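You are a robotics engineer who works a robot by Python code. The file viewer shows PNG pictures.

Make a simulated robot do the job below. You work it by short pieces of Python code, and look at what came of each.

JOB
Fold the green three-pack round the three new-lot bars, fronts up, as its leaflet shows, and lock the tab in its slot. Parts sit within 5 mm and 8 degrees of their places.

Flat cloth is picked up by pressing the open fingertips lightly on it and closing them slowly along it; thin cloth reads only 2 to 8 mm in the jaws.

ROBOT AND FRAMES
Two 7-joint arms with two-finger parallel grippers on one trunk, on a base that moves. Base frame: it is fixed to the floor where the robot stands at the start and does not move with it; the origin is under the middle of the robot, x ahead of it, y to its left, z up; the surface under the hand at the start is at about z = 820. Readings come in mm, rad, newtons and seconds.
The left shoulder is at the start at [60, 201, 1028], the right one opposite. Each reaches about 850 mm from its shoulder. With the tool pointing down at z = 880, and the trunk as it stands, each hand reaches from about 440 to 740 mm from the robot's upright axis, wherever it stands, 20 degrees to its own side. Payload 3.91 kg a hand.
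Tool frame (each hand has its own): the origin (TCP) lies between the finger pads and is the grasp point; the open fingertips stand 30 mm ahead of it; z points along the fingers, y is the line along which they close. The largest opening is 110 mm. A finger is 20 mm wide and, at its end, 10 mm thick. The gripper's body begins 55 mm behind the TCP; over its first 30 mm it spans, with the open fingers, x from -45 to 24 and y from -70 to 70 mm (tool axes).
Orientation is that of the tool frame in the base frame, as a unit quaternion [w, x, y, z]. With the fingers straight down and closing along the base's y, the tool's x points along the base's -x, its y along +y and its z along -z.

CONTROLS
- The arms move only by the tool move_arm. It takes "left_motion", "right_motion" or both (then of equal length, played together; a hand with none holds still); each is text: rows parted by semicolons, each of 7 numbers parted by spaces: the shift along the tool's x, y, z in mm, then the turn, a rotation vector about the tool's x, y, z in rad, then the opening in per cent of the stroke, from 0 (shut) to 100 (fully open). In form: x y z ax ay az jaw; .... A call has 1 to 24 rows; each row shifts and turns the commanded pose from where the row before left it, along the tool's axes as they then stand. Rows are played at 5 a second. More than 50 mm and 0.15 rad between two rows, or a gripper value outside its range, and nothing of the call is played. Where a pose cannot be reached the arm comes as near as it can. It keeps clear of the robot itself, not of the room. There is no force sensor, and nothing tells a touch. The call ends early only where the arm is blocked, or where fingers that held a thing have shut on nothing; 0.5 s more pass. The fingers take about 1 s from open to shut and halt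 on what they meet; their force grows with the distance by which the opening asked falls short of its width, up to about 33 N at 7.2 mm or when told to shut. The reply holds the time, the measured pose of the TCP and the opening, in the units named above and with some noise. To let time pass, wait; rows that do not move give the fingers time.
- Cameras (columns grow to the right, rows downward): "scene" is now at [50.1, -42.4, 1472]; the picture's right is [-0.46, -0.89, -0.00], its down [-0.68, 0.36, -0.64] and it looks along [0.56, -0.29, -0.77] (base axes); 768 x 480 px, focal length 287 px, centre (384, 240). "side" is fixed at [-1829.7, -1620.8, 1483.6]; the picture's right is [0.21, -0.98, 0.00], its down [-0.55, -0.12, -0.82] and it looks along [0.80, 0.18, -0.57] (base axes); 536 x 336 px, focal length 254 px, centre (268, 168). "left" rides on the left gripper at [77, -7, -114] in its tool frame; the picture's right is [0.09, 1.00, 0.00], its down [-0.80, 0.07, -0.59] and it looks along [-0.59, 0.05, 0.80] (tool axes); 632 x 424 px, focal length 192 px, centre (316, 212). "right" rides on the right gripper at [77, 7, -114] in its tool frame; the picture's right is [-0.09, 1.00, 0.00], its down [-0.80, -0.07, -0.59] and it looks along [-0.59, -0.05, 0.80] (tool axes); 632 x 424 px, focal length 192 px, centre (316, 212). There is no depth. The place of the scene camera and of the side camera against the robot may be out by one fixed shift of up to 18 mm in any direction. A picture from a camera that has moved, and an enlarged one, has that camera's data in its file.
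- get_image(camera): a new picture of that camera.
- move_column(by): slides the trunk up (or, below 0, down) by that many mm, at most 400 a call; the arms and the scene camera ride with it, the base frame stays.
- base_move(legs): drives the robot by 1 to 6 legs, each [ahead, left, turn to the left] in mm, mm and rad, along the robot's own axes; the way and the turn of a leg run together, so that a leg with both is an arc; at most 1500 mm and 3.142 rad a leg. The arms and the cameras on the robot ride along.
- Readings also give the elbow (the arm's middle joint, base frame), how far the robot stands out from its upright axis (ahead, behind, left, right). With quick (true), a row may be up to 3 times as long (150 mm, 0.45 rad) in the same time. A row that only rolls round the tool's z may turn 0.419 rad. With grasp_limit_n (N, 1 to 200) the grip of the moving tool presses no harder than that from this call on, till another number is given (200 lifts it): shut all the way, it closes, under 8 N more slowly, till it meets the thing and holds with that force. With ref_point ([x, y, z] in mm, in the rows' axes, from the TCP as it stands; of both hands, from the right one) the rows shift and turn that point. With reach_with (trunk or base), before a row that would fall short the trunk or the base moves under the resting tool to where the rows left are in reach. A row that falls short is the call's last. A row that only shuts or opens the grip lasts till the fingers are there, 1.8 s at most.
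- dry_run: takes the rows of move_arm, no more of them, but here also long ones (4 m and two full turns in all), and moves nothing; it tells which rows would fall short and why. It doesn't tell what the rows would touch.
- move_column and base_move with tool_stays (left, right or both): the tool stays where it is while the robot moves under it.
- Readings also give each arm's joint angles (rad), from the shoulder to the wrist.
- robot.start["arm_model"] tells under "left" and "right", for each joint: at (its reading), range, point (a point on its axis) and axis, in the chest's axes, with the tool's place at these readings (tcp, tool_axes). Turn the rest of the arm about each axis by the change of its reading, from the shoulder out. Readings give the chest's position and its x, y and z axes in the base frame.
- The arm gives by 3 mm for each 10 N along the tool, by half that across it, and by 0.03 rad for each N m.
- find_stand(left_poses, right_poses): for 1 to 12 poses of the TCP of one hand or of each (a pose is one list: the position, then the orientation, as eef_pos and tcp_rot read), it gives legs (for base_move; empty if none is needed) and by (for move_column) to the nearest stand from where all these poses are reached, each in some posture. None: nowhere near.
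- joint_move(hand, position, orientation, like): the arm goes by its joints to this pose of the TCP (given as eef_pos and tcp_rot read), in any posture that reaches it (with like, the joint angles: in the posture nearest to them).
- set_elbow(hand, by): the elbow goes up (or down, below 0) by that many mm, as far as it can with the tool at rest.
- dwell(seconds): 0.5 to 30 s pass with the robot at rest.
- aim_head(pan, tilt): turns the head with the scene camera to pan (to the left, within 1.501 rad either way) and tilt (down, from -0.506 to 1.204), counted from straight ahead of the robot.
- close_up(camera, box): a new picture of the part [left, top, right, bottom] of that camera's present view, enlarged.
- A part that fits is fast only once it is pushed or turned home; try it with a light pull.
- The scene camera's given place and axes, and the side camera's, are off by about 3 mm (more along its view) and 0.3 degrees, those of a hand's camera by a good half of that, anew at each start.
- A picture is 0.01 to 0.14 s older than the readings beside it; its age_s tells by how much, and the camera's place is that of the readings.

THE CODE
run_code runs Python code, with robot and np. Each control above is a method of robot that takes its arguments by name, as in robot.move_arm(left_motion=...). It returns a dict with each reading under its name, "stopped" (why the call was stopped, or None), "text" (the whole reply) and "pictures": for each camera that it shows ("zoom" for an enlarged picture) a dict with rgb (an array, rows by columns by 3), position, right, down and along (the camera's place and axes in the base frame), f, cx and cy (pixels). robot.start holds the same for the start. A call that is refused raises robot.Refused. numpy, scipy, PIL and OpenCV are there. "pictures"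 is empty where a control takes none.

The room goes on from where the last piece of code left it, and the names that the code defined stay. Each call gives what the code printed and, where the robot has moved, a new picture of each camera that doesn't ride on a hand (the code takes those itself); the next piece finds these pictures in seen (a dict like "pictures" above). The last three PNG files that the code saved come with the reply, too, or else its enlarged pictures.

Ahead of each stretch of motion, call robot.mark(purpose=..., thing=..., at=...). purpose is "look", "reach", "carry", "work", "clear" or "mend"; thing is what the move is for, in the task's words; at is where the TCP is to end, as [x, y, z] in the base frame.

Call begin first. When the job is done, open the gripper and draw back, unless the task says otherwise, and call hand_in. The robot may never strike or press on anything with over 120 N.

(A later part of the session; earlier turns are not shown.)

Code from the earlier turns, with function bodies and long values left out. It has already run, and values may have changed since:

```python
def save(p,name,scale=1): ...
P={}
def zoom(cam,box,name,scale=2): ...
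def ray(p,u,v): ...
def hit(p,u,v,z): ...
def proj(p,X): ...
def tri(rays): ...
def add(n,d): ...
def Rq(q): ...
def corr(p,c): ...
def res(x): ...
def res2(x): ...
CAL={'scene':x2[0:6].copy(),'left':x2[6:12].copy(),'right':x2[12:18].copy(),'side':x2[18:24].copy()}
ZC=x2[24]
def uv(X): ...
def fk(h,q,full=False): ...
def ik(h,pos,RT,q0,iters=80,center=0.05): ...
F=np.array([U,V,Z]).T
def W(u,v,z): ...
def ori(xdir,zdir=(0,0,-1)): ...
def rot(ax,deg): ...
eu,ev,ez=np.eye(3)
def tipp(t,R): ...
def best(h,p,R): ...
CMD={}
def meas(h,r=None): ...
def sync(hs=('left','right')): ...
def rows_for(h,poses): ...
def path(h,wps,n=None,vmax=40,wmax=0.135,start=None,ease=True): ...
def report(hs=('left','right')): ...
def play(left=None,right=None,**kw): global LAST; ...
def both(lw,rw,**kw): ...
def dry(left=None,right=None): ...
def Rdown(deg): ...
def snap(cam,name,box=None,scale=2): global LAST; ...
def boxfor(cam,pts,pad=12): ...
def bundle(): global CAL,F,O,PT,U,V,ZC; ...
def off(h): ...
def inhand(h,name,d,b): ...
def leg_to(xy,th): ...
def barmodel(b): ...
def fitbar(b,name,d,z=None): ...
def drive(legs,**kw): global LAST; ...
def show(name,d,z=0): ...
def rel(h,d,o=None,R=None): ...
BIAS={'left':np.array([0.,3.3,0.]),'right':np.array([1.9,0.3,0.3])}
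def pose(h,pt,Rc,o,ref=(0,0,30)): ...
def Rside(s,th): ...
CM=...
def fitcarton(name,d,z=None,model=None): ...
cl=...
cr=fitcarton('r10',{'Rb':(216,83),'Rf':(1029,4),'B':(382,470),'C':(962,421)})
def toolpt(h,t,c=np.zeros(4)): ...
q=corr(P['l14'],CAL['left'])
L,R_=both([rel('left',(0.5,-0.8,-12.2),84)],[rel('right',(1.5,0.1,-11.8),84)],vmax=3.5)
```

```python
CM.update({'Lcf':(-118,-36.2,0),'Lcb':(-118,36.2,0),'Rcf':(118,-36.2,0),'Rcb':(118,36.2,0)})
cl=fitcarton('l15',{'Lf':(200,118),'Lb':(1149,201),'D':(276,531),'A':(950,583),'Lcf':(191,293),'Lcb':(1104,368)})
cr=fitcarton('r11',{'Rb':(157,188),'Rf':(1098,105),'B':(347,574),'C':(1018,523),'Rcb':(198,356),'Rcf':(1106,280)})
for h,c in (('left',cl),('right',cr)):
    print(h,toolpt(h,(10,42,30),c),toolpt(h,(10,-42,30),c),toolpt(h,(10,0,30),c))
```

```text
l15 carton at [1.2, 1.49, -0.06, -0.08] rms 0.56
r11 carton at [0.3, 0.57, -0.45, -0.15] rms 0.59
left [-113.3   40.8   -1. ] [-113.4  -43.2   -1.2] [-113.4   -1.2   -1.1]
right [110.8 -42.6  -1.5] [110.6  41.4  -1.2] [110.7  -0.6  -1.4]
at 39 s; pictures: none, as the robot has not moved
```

```python
robot.mark(purpose='work',thing='side walls of the three-pack',at=[float(a) for a in W(-94,0,66)])
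a=rel('left',(0,0.5,0.5),0);b=rel('right',(0,0.2,0.5),0)
play([a]*6,[b]*6,grasp_limit_n=7)
snap('left','l16',[250,140,380,220],2)
snap('right','r12',[250,140,380,220],2)
```

```text
left tip uvz [-105.4    1.8    5.5] err [-1.6  4.4  1. ] rot err deg [-0.1 -0.3 -0.1] open 71.6 q [0.464, 0.948, 0.562, 1.494, -0.134, 0.829, -1.592]
right tip uvz [104.    0.5   5.8] err [0.1 0.5 1. ] rot err deg [-0.1  0.  -0.1] open 71.9 q [0.389, 0.883, 0.391, 1.524, 0.068, 0.81, -1.735]
at 42 s; pictures: scene, side, l16.png, r12.png
```

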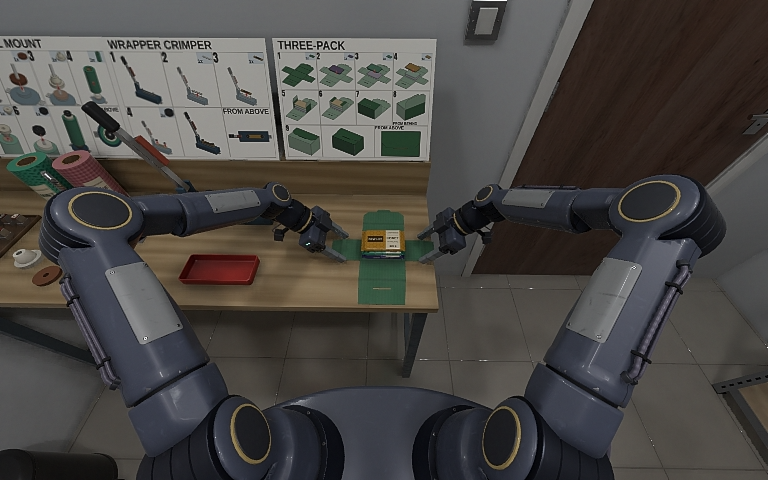

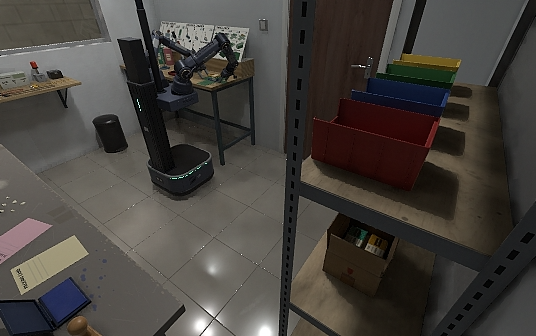

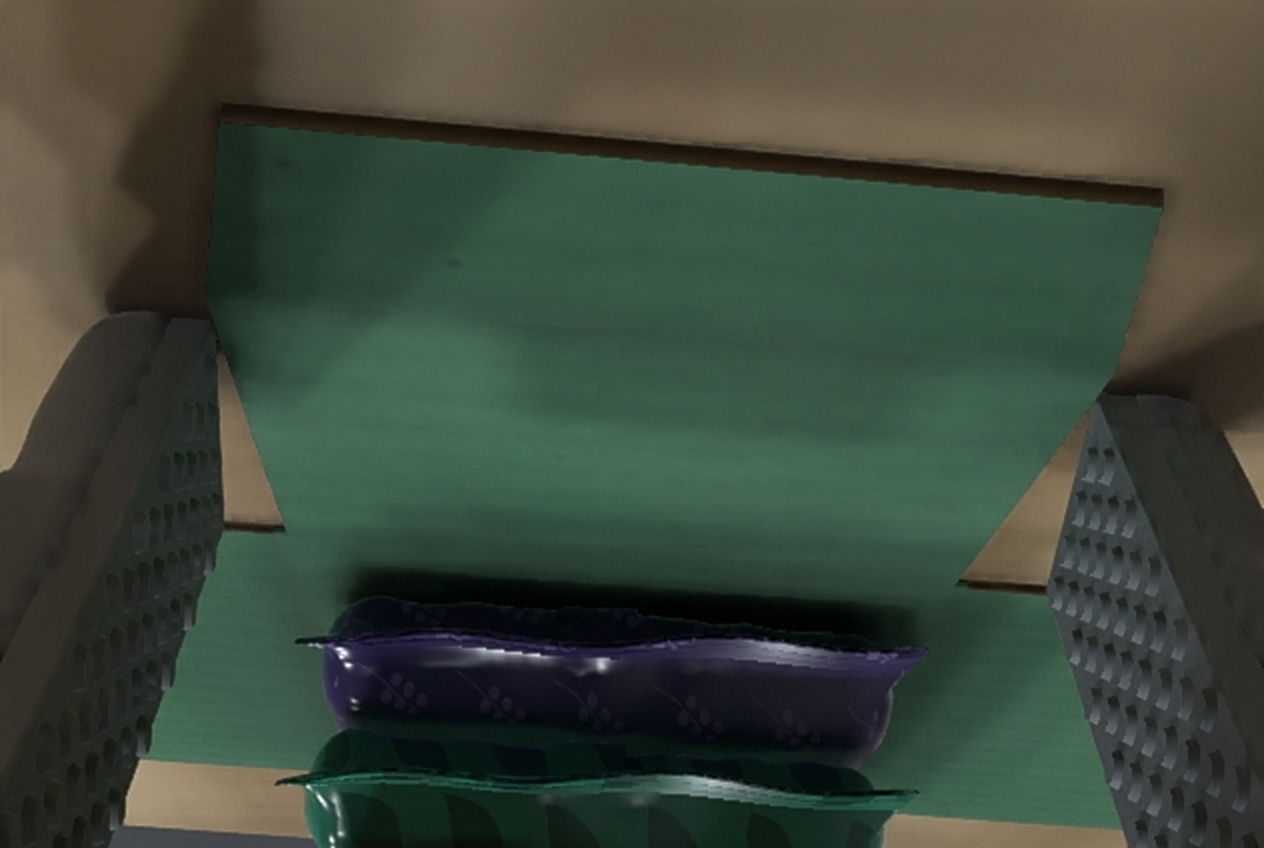

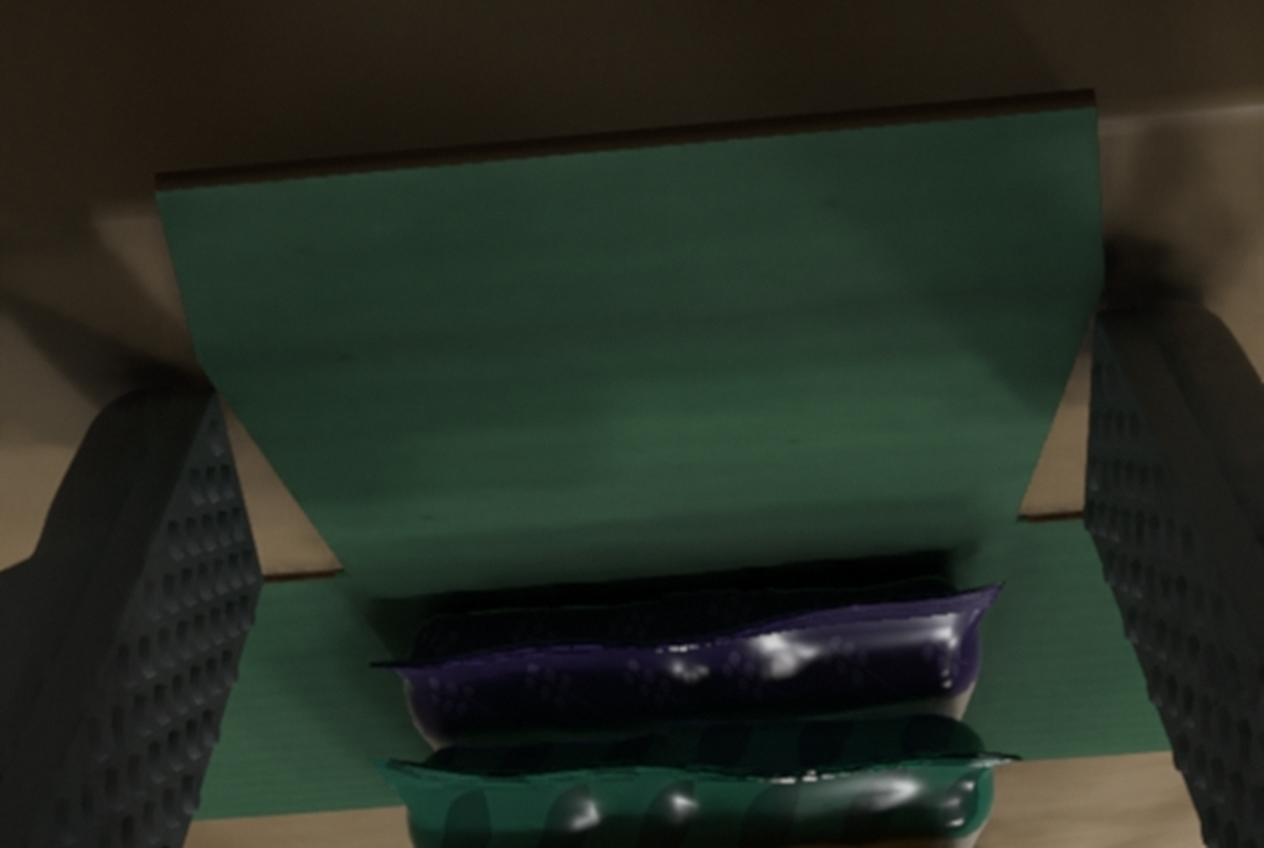

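```python
def cpt(h,t): return CMD[h][0]+CMD[h][1]@np.array(t,float)
HG={'left':cpt('left',(10,0,30))+F@[51.4,0,1.8],'right':cpt('right',(10,0,30))+F@[-48.8,0,1.8]}
RAD={'left':51.4,'right':48.8};SG={'left':-1,'right':1}
def wallpose(h,phi,th,o=0,dr=0):
    s=SG[h];R=F@Rside(s,th);c=HG[h]+F@rot(ev,-s*phi)@np.array([s*(RAD[h]+dr),0,-0.8])
    return (c-R@np.array([10,0,30.]),R,o)
ph=[1.5,4,8,13,19,25,31,36,40]
play([wallpose('left',a,40-a) for a in ph],[wallpose('right',a,40-a) for a in ph])
snap('scene','s14',[325,205,440,285],2)
snap('side','d3',[195,58,240,88],3)
snap('left','l17',[200,100,430,260],2)
```

```text
STOPPED time: 44.3
left_eef_pos: [417.3, -550.0, 877.3]
left_tcp_rot: [0.046, 0.829, 0.553, -0.07]
left_opening: 58.2
left_joint angles: [-0.037, 0.827, 0.227, 1.478, -0.435, 0.932, -1.11]
left_elbow: [274.9, -301.9, 1246.4]
right_eef_pos: [337.2, -734.8, 875.7]
right_tcp_rot: [0.068, -0.55, 0.831, 0.045]
right_opening: 52.8
right_joint angles: [-0.134, 0.792, 0.037, 1.513, -0.272, 0.88, -1.215]
right_elbow: [68.9, -783.0, 1260.8]
left joints allow a turn about the tool's z of: [2.269, -5.061]
right joints allow a turn about the tool's z of: [5.061, -2.269]
trunk travel left (down, up): [-472.0, 118.0]
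robot x, y, heading: [-113.8, -435.9, -0.384]
stands out: [591.0, 287.0, 344.0, 320.0]
chest position: [-110.0, -436.4, 1028.5]
chest axes: [[0.9266, -0.376, -0.0026], [0.376, 0.9266, -0.0001], [0.0025, -0.0009, 1.0]]
head pan, tilt: [-0.002, 0.899]
stopped in row 7 (right hand): the held thing left the tool; the commanded pose is now the measured one
left tip uvz [-95.    1.4  26.1] err [-10.    3.9  -6.6] rot err deg [-0.1 -9.6  0.1] open 58.2 q [-0.037, 0.827, 0.227, 1.478, -0.435, 0.932, -1.11]
right tip uvz [96.5 -1.1 24.5] err [10.7 -1.2 -6.9] rot err deg [ 0.   9.4 -0.3] open 52.8 q [-0.134, 0.792, 0.037, 1.513, -0.272, 0.88, -1.215]
Traceback (most recent call last):
  File "code36", line 8, in <module>
    play([wallpose('left',a,40-a) for a in ph],[wallpose('right',a,40-a) for a in ph])
    ~~~~^^^^^^^^^^^^^^^^^^^^^^^^^^^^^^^^^^^^^^^^^^^^^^^^^^^^^^^^^^^^^^^^^^^^^^^^^^^^^^
  File "code12", line 50, in play
    print('STOPPED',r['text']);report(D);raise RuntimeError('stopped')
                                         ^^^^^^^^^^^^^^^^^^^^^^^^^^^^^
RuntimeError: stopped
at 45 s; pictures: scene, side
```

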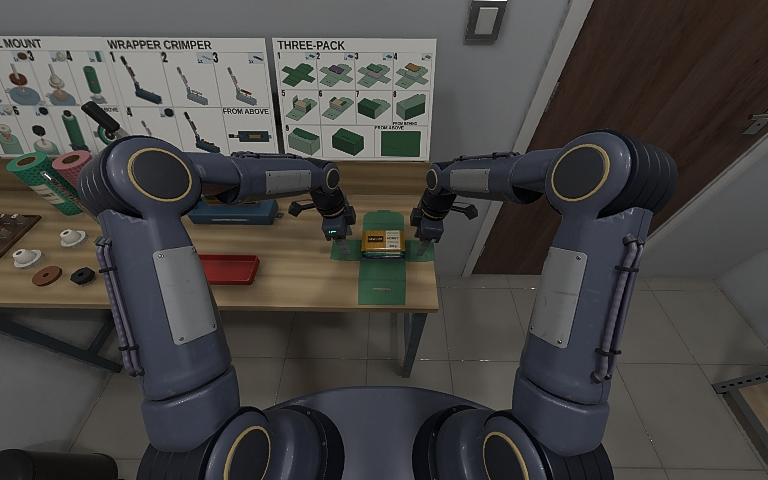

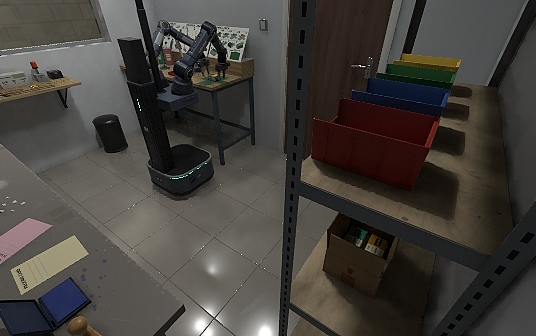

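```python
sync()
snap('scene','s14',[325,205,440,285],2)
snap('side','d3',[195,58,240,88],3)
snap('left','l17',[200,100,430,260],2)
```

```text
at 48 s; pictures: s14.png, d3.png, l17.png
```

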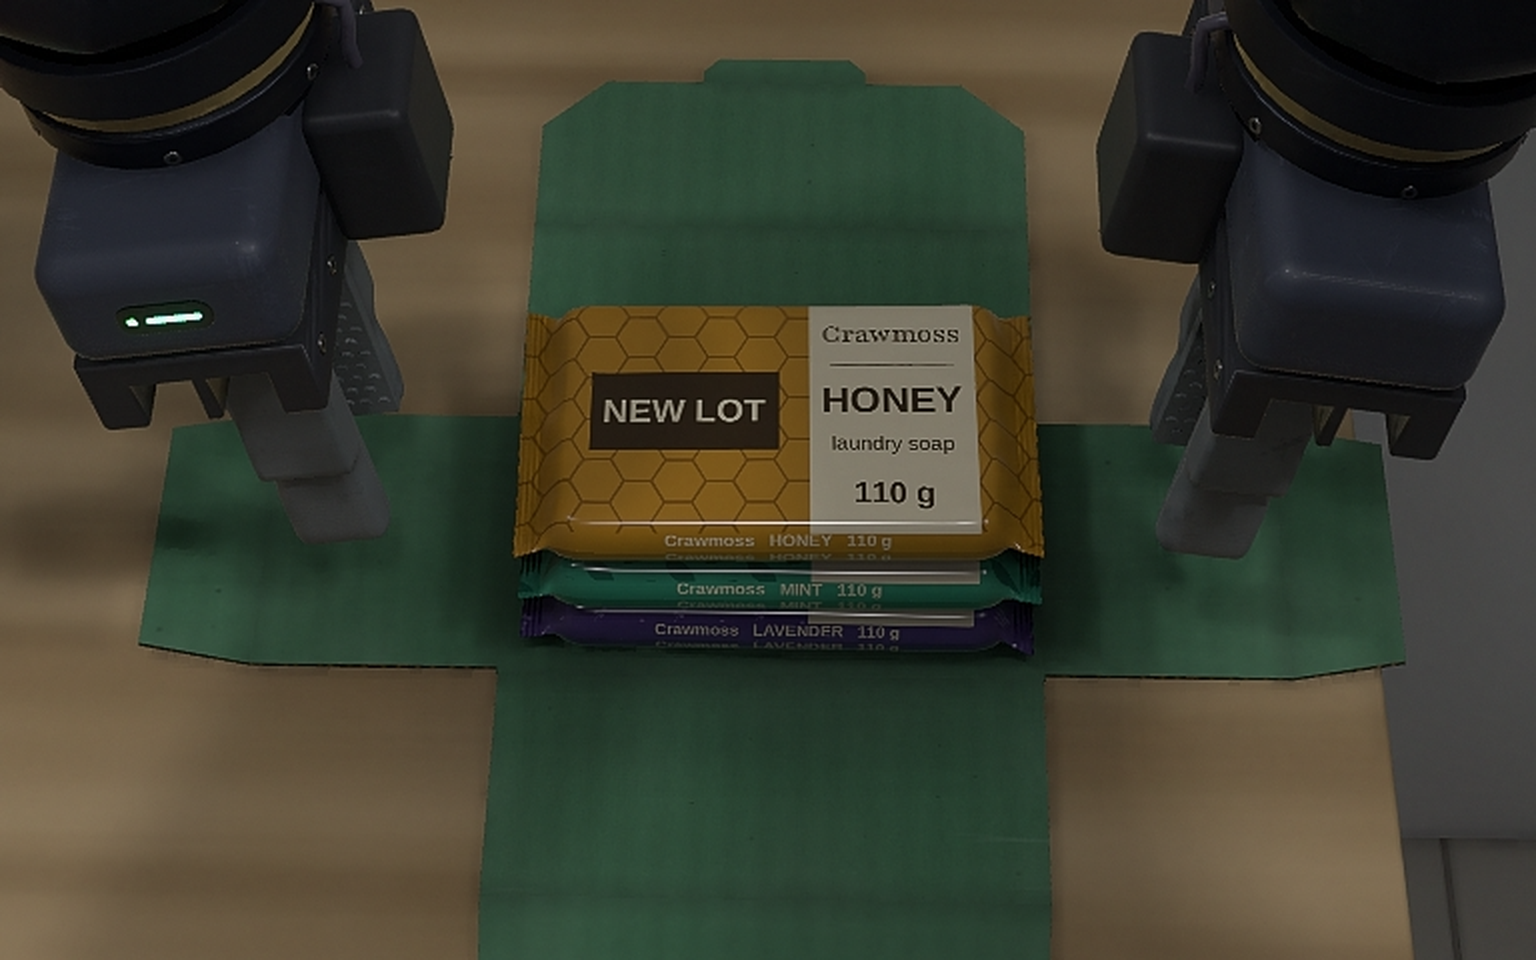

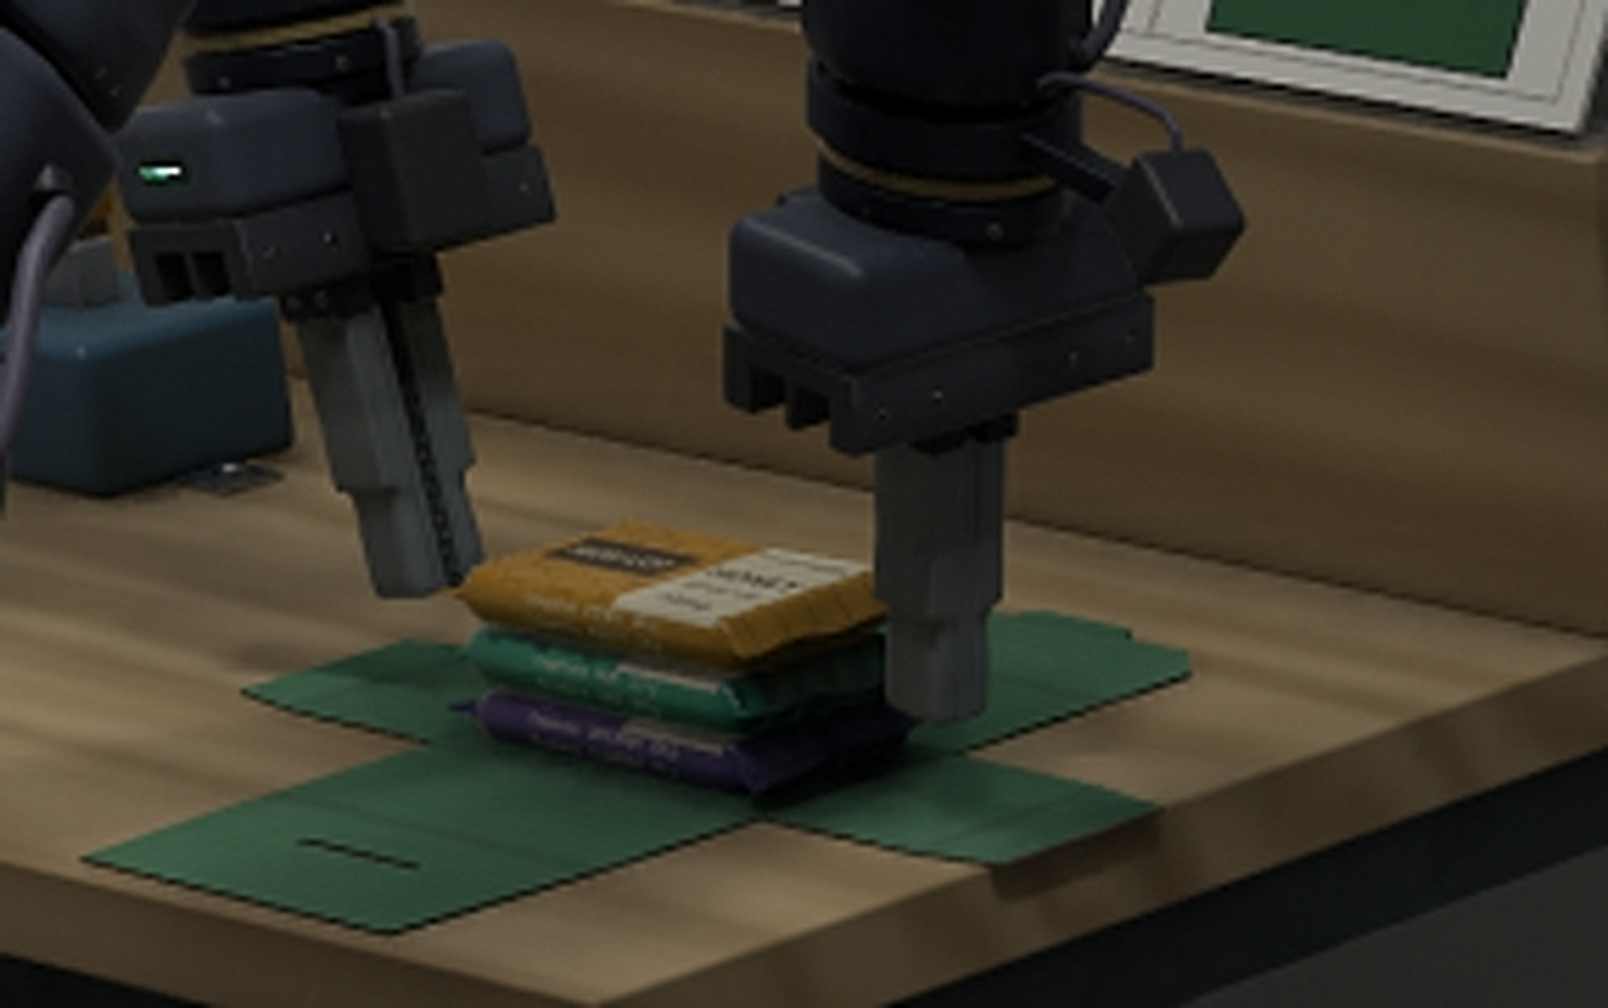

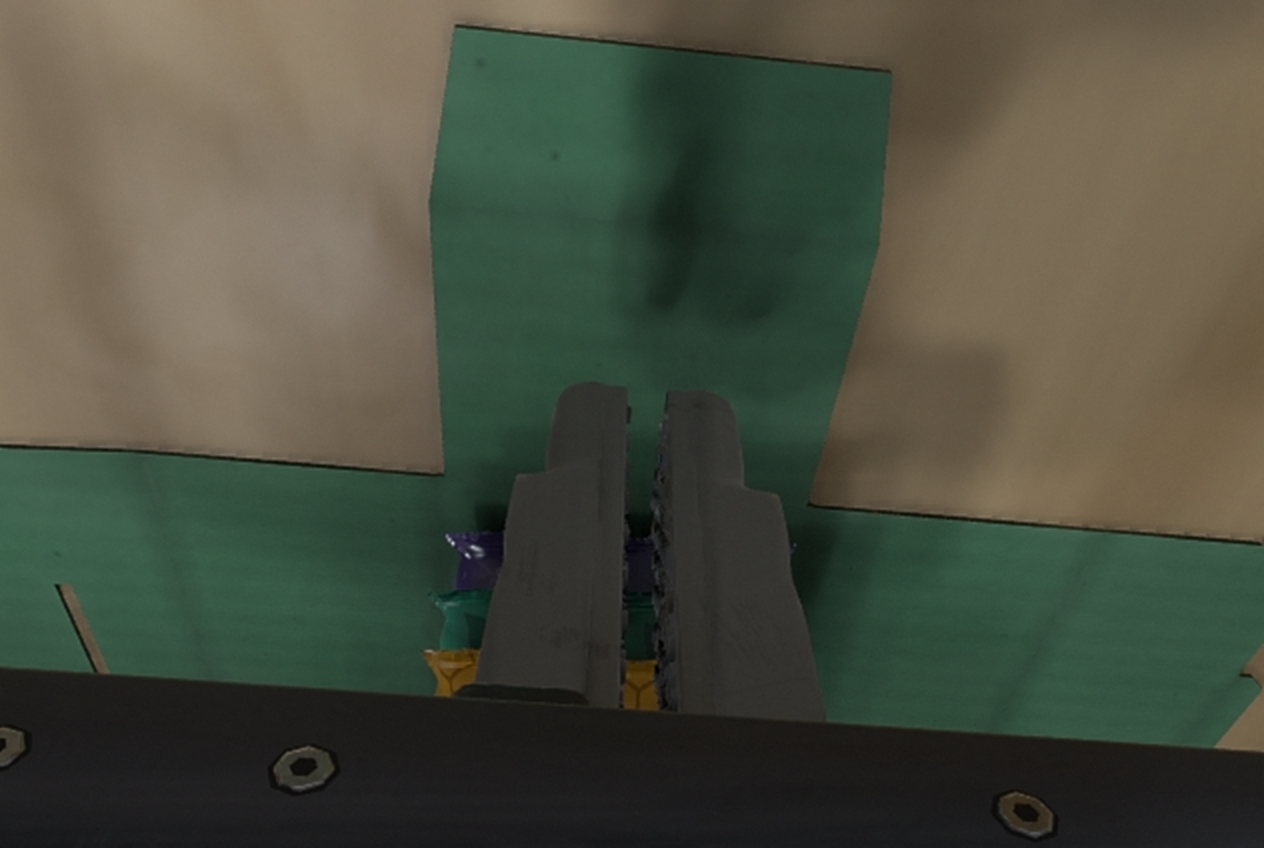

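```python
BIAS={'left':np.array([-0.5,-1.0,0.6]),'right':np.array([0.3,0.3,0.8])}
robot.mark(purpose='mend',thing='side walls that slipped from the fingertips',at=[float(a) for a in W(-105,0,29)])
UC=(-10,0,30)
L,R_=both([pose('left',(-105,0.5,14),Rside(-1,2),86),pose('left',(-105,0.5,3),Rside(-1,0),86)],[pose('right',(138,0,20),Rside(1,42),0,UC),pose('right',(152,0,-7),Rside(1,55),0,UC)],vmax=15)
L=[(p,R,86) for p,R,o in L]
play(L,R_,grasp_limit_n=14)
snap('scene','s15',[325,205,440,285],2)
snap('left','l18',[200,100,430,260],2)
snap('side','d4',[205,62,240,88],3)
```

```text
left tip uvz [-104.     0.6    3.1] err [ 0.5 -0.8  0.7] rot err deg [-0.2 -0.   0.1] open 86.4 q [-0.145, 0.888, 0.126, 1.463, -0.545, 0.953, -0.998]
right tip uvz [157.8  -0.5 -15.7] err [ 0.5 -0.3  0.2] rot err deg [-0.   0.4 -0.2] open 0.1 q [0.663, 1.026, 0.501, 1.401, 0.187, 0.993, -2.021]
at 50 s; pictures: scene, side, s15.png, l18.png, d4.png
```

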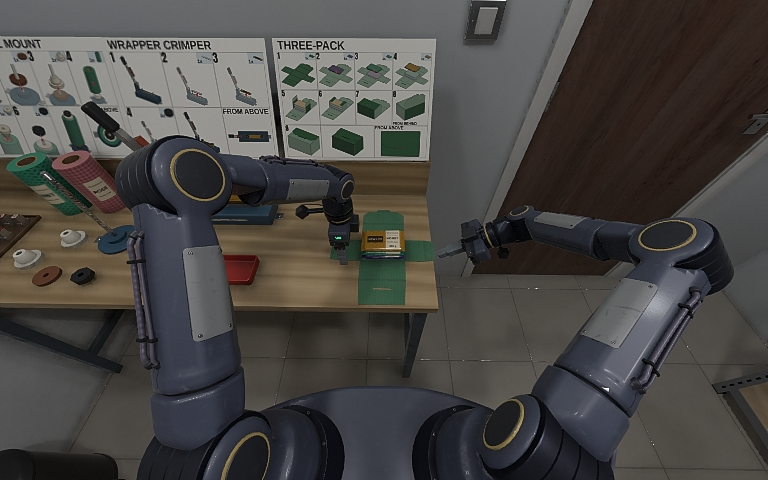

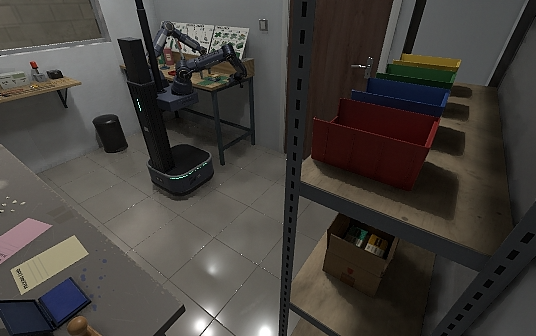

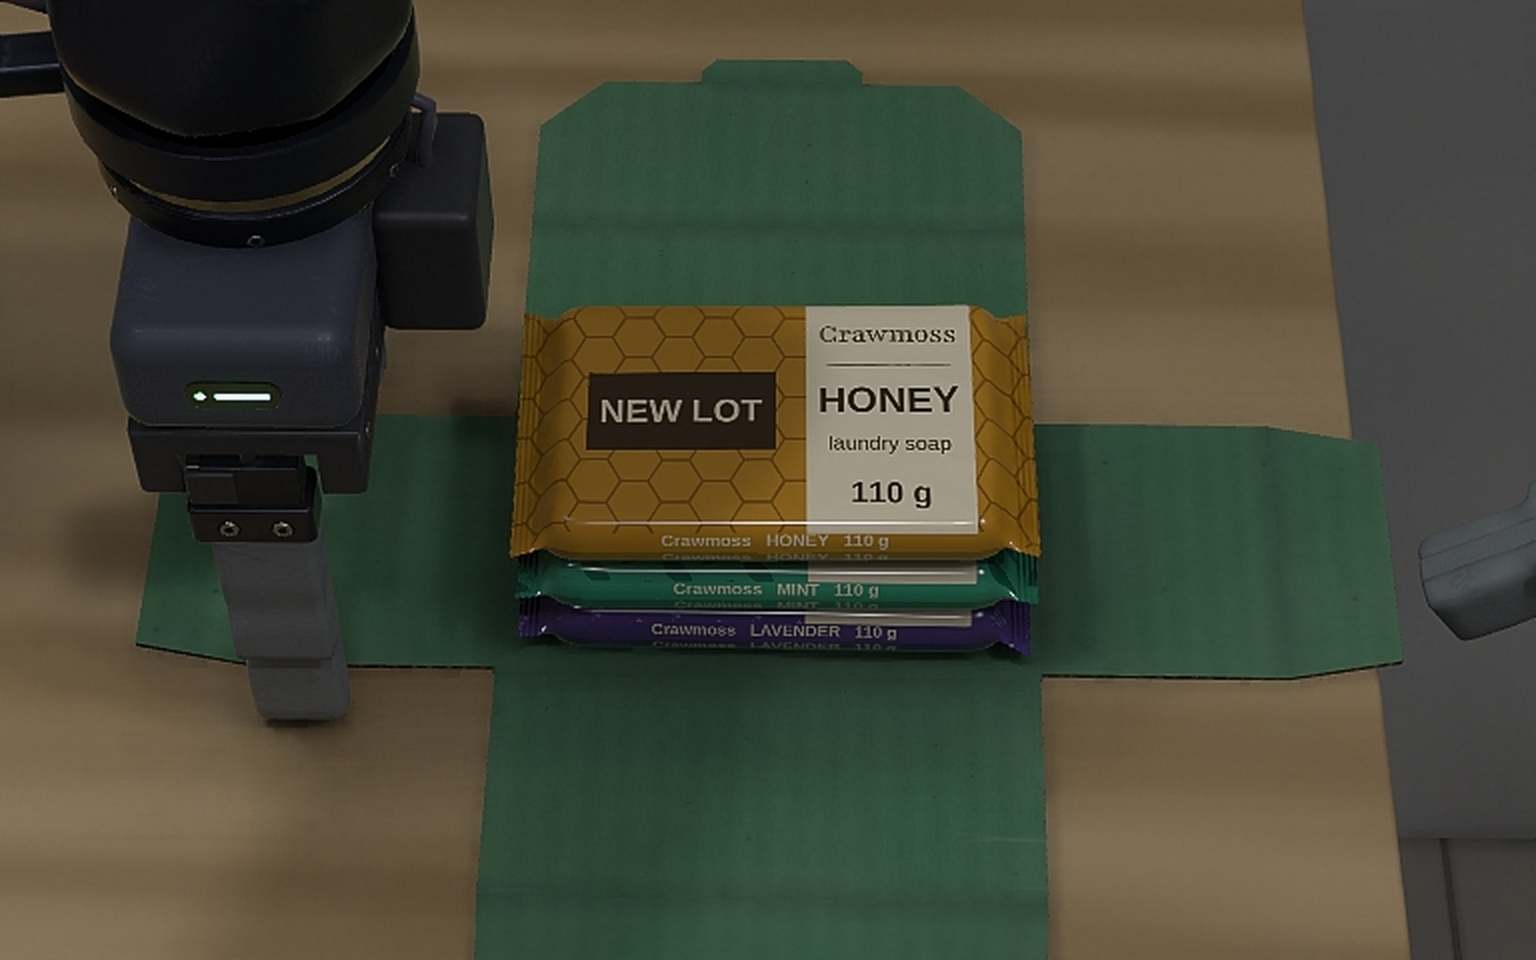

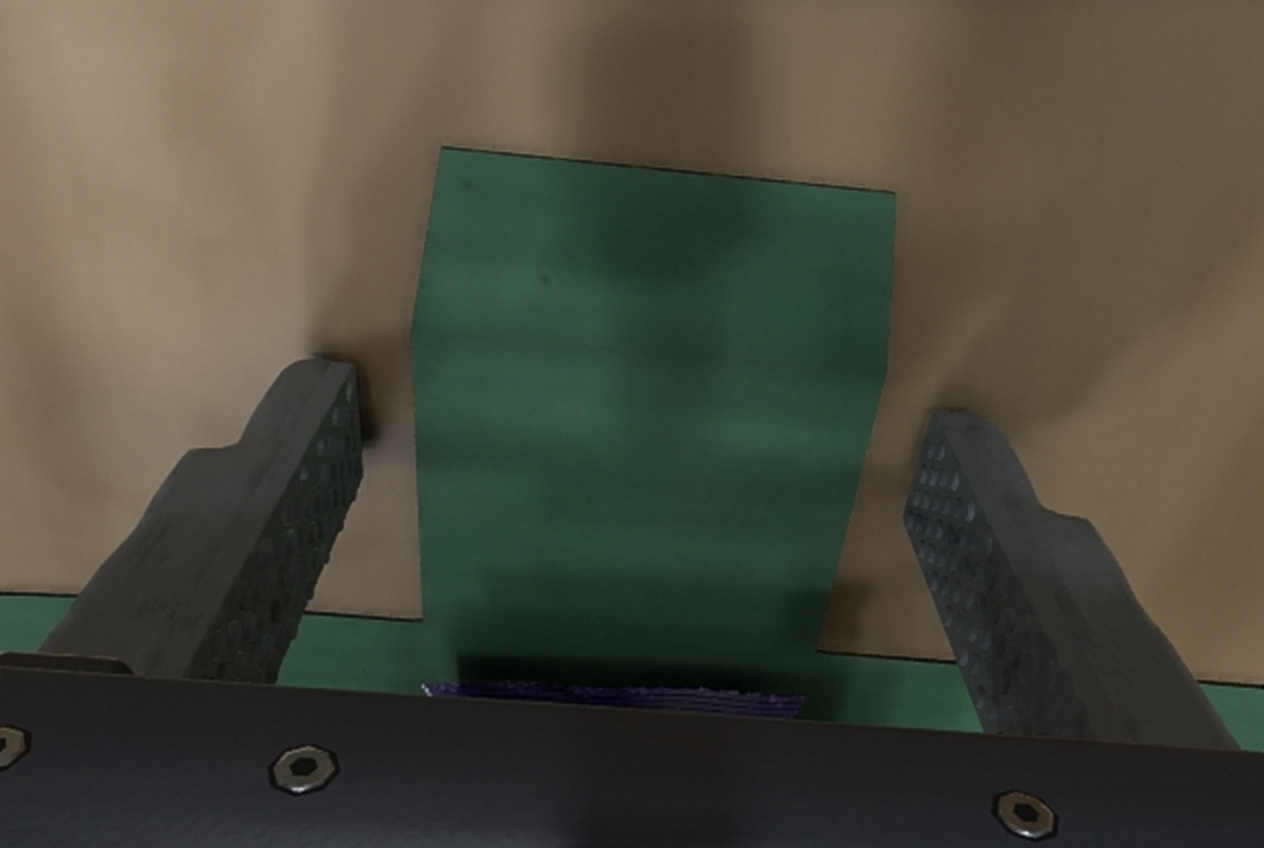

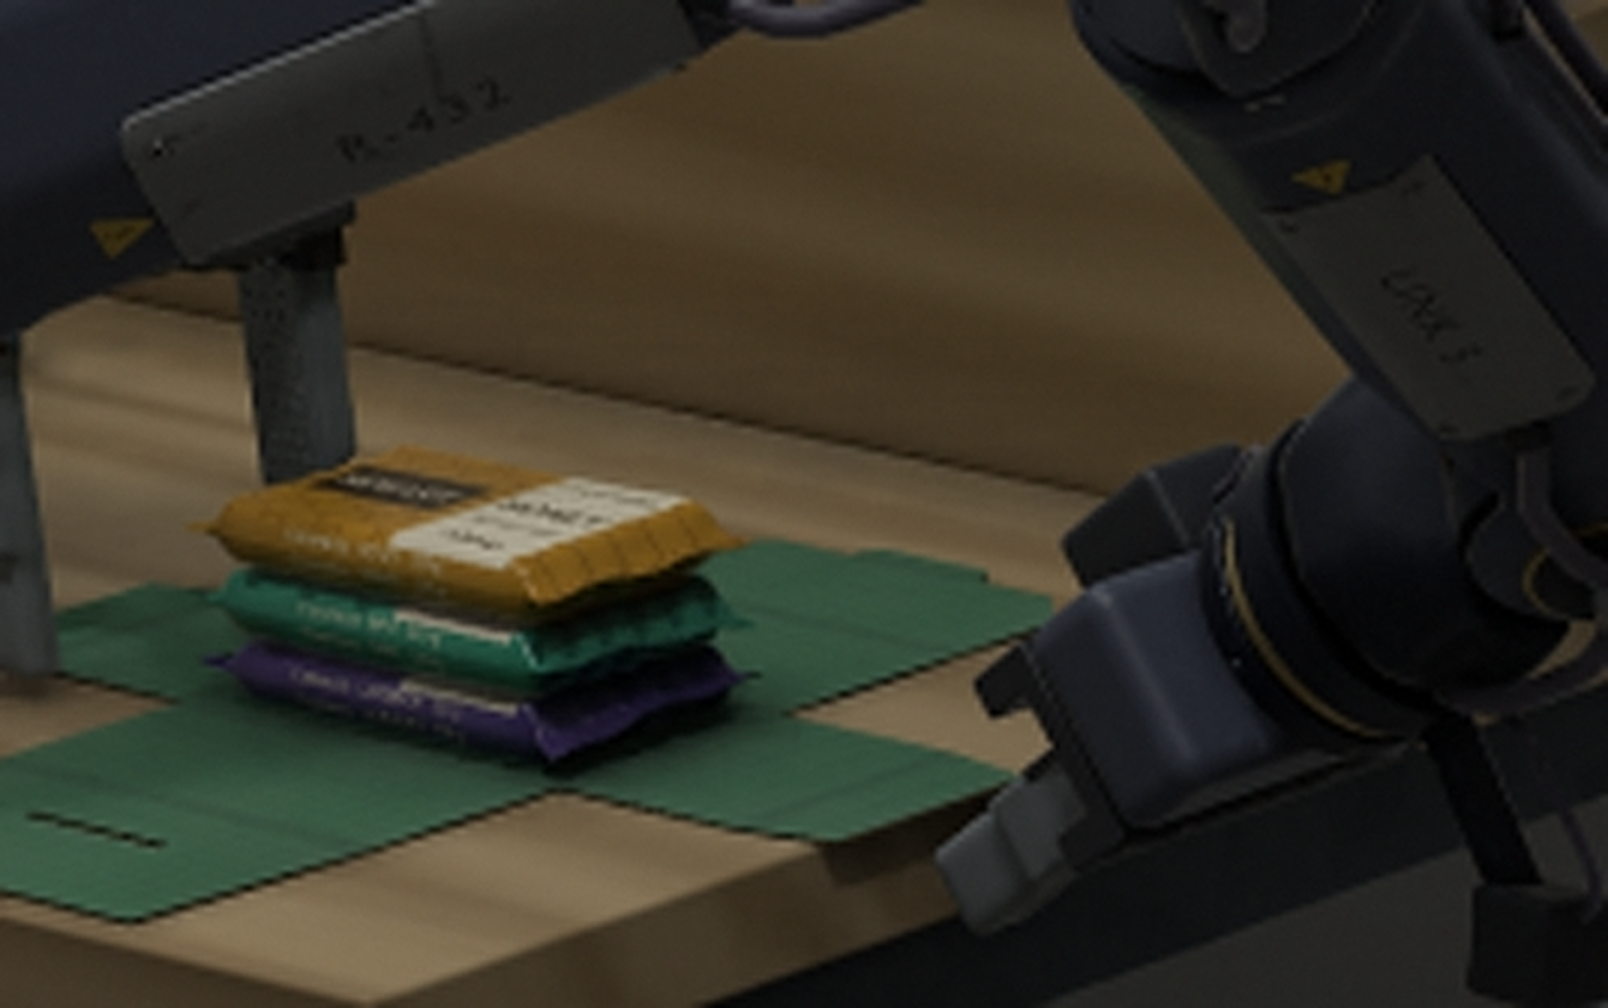

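```python
cl=fitcarton('l18',{'Lf':(441,149),'Lb':(896,194),'D':(423,622),'A':(817,654),'Lcf':(412,333),'Lcb':(886,378)})
t=toolpt('left',(0,0,30),cl);print(t,toolpt('left',(0,43,30),cl),toolpt('left',(0,-43,30),cl))
fitcarton('s15',{'C':(1042,675),'D':(494,666),'Lf':(136,644),'Rb':(1378,444),'Rf':(1403,660),'Kl1':(541,126),'Kl2':(606,82),'Kr2':(959,86),'Kr1':(1021,132)},z=0)
d=np.array([0,-t[1],-t[2]-1.2-2.0])
a=rel('left',d,80)
play([rel('left',d*[1,1,0.5],82),a,a,(a[0],a[1],0)])
snap('left','l19',[250,120,380,230],2)
```

```text
l18 carton at [0.45, 2.16, -0.64, -0.35] rms 1.28
[-104.4   -2.2    3.7] [-104.7   40.8    3.6] [-104.   -45.2    3.8]
s15 carton at [0.6, 1.08, 0.07, -0.18] rms 0.51
left tip uvz [-104.7    3.2   -2.5] err [-0.2 -0.5  2. ] rot err deg [-0.   0.  -0.1] open 71.3 q [-0.143, 0.901, 0.122, 1.454, -0.548, 0.946, -1.0]
at 51 s; pictures: scene, side, l19.png
```

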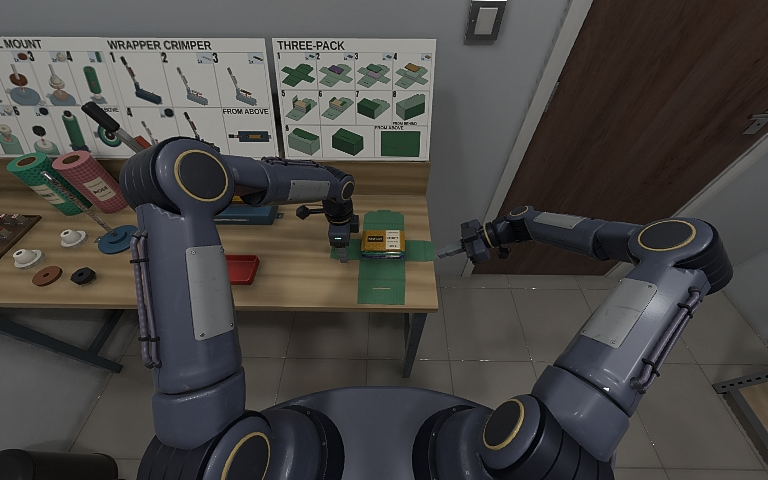

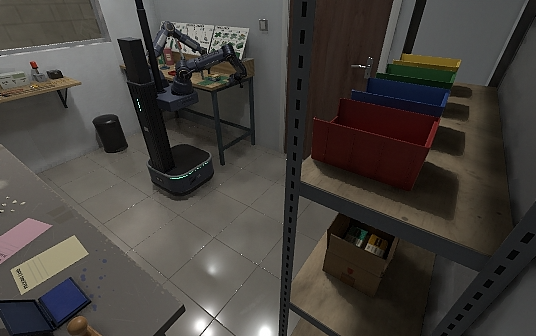

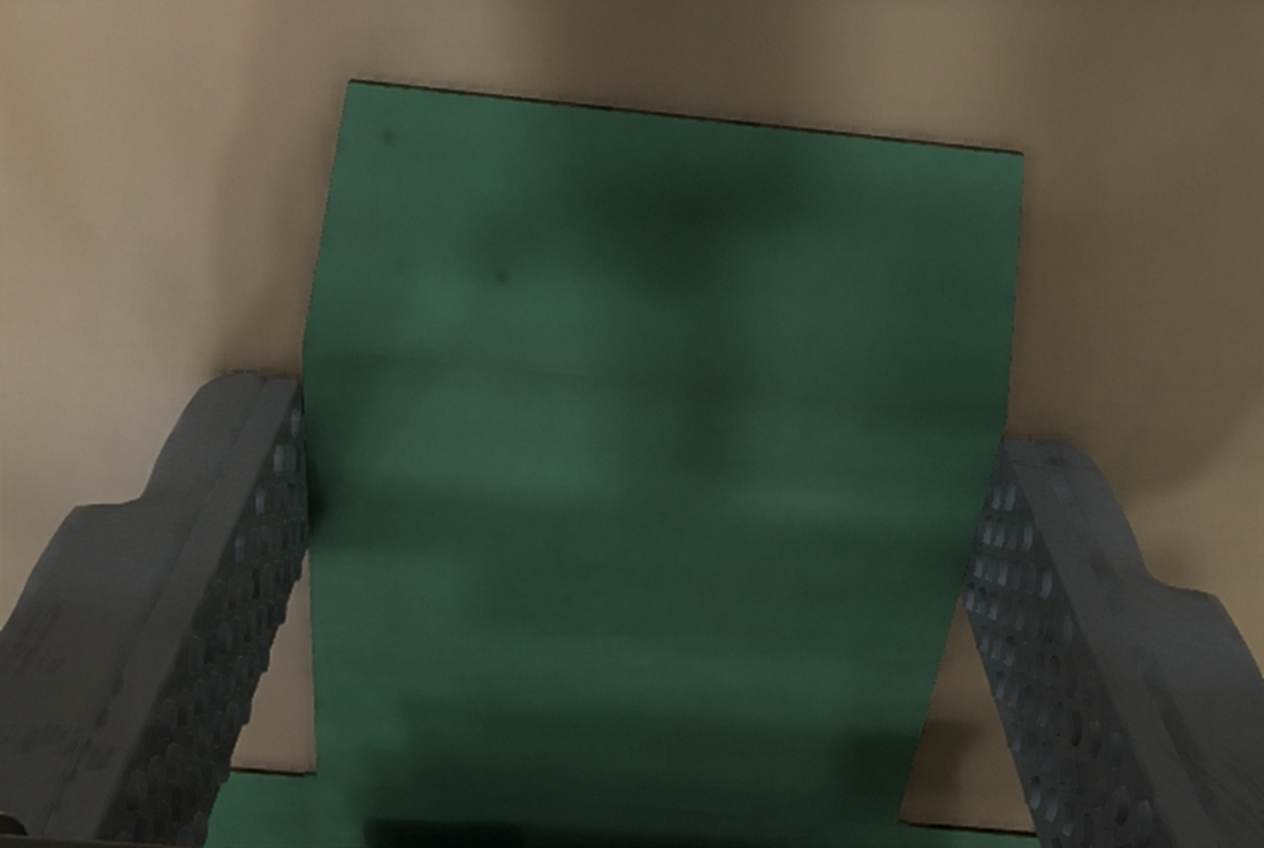

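```python
robot.mark(purpose='work',thing='left side wall of the three-pack',at=[float(a) for a in W(-70,0,52)])
HG['left']=cpt('left',(10,0,30))+F@[52.4,0,2.6];RAD['left']=52.4
play([wallpose('left',a,-1.6*a) for a in (0,1,2.5,4.5,7,10)])
snap('left','l20',[250,120,380,230],2)
snap('scene','s16',[325,205,440,285],2)
```

```text
left tip uvz [-104.2    4.3    3.6] err [ 0.   0.7 -0. ] rot err deg [-0.1  0.1 -0.3] open 71.3 q [-0.337, 0.983, 0.0, 1.375, -0.668, 1.117, -0.846]
at 53 s; pictures: scene, side, l20.png, s16.png
```

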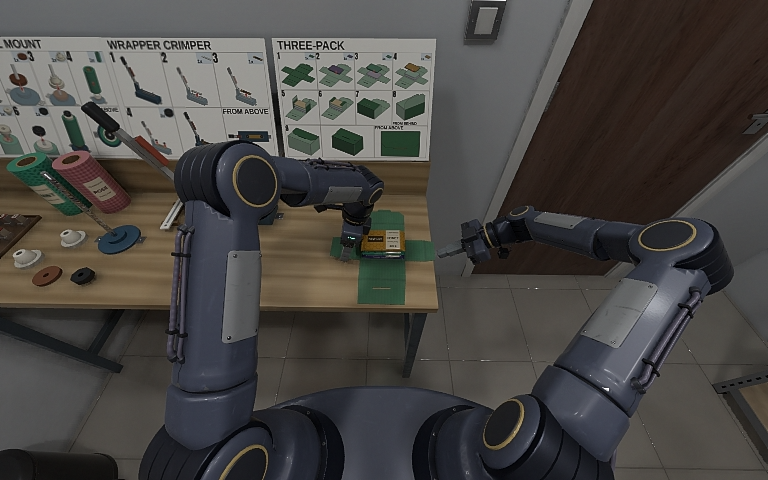

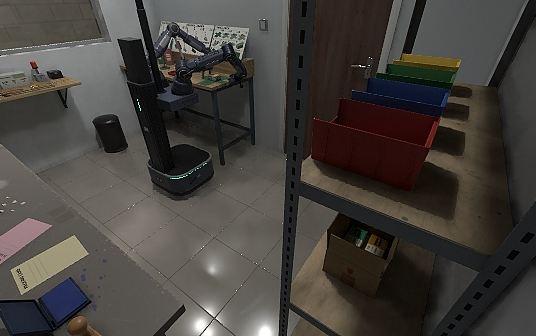

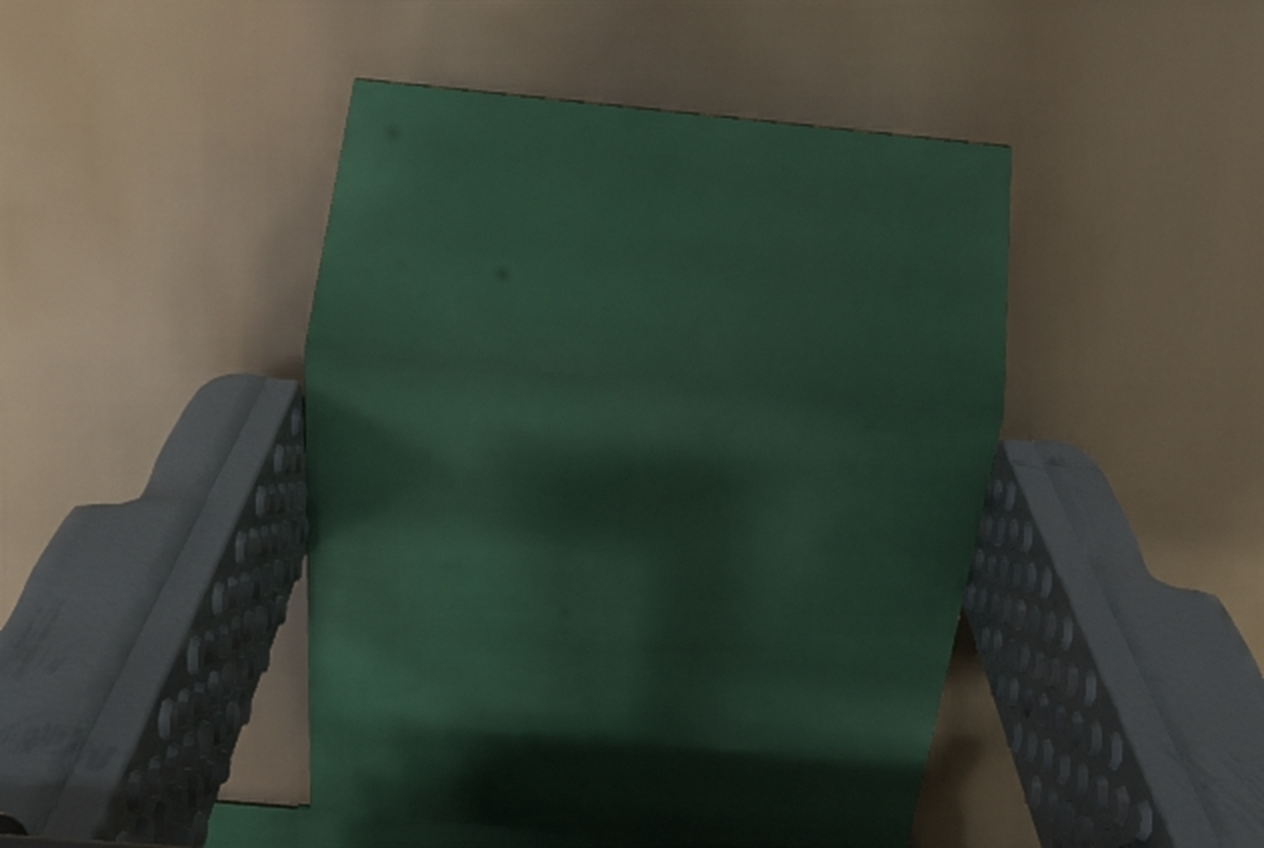

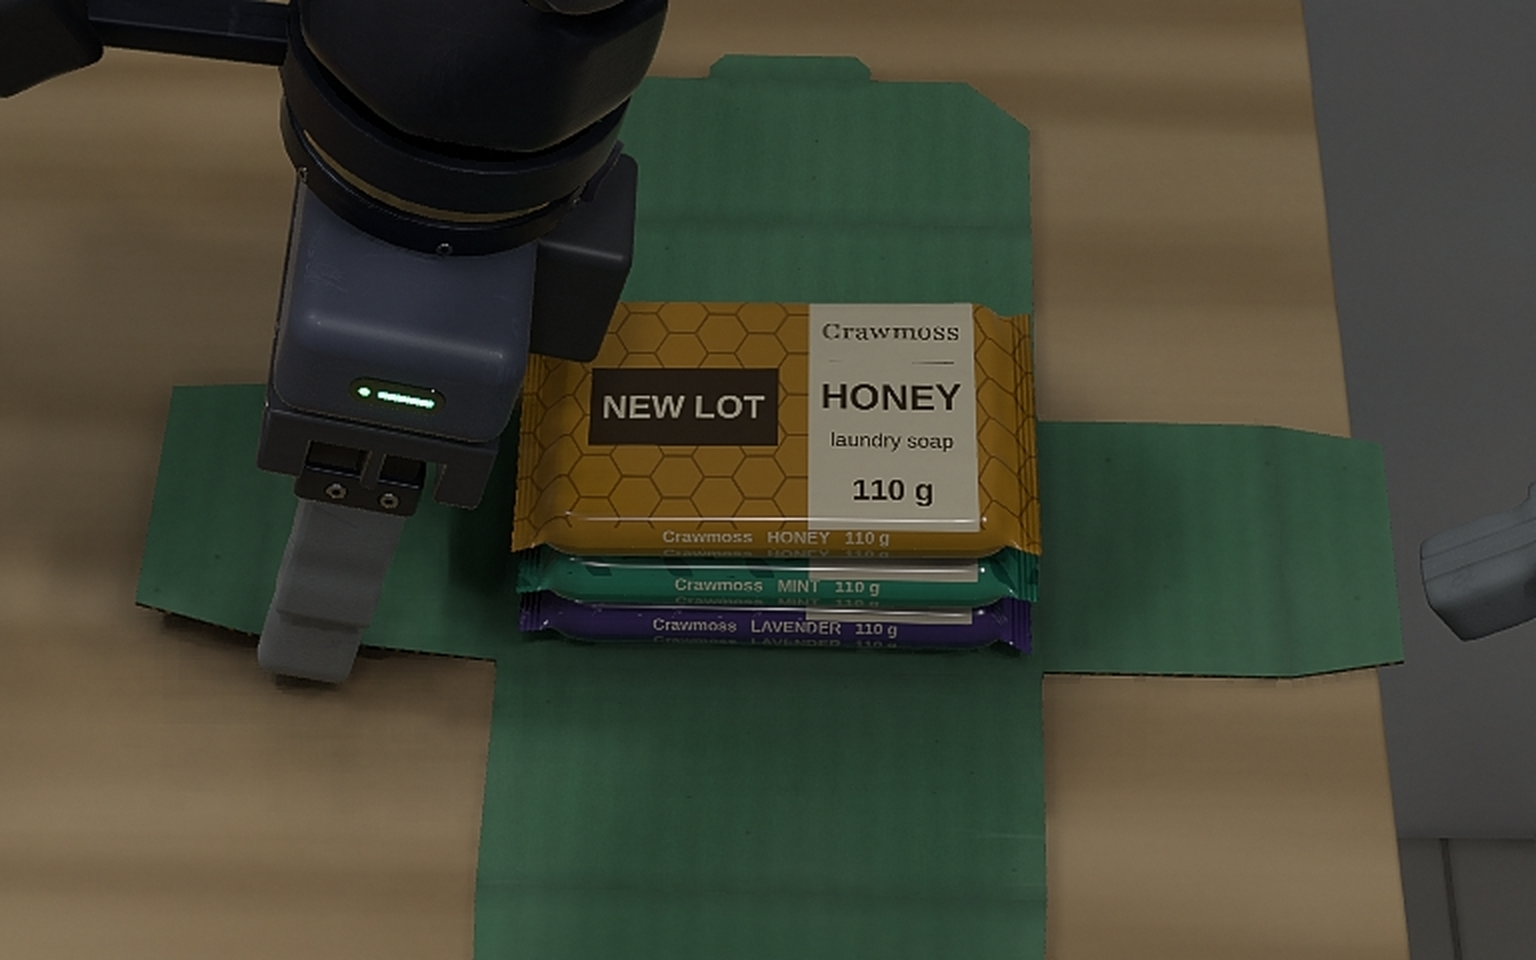

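```python
play([wallpose('left',a,-a-6) for a in (14,19,25,31,37,42,45)])
snap('left','l21',[250,120,380,230],2)
snap('scene','s17',[325,205,440,285],2)
snap('side','d5',[195,58,240,88],3)
```

```text
left tip uvz [-90.8   3.9  28.7] err [2.7 0.2 1.9] rot err deg [0.2 0.1 0.1] open 71.4 q [-0.613, 1.3, -0.188, 1.075, -0.824, 1.583, -0.723]
at 55 s; pictures: scene, side, l21.png, s17.png, d5.png
```

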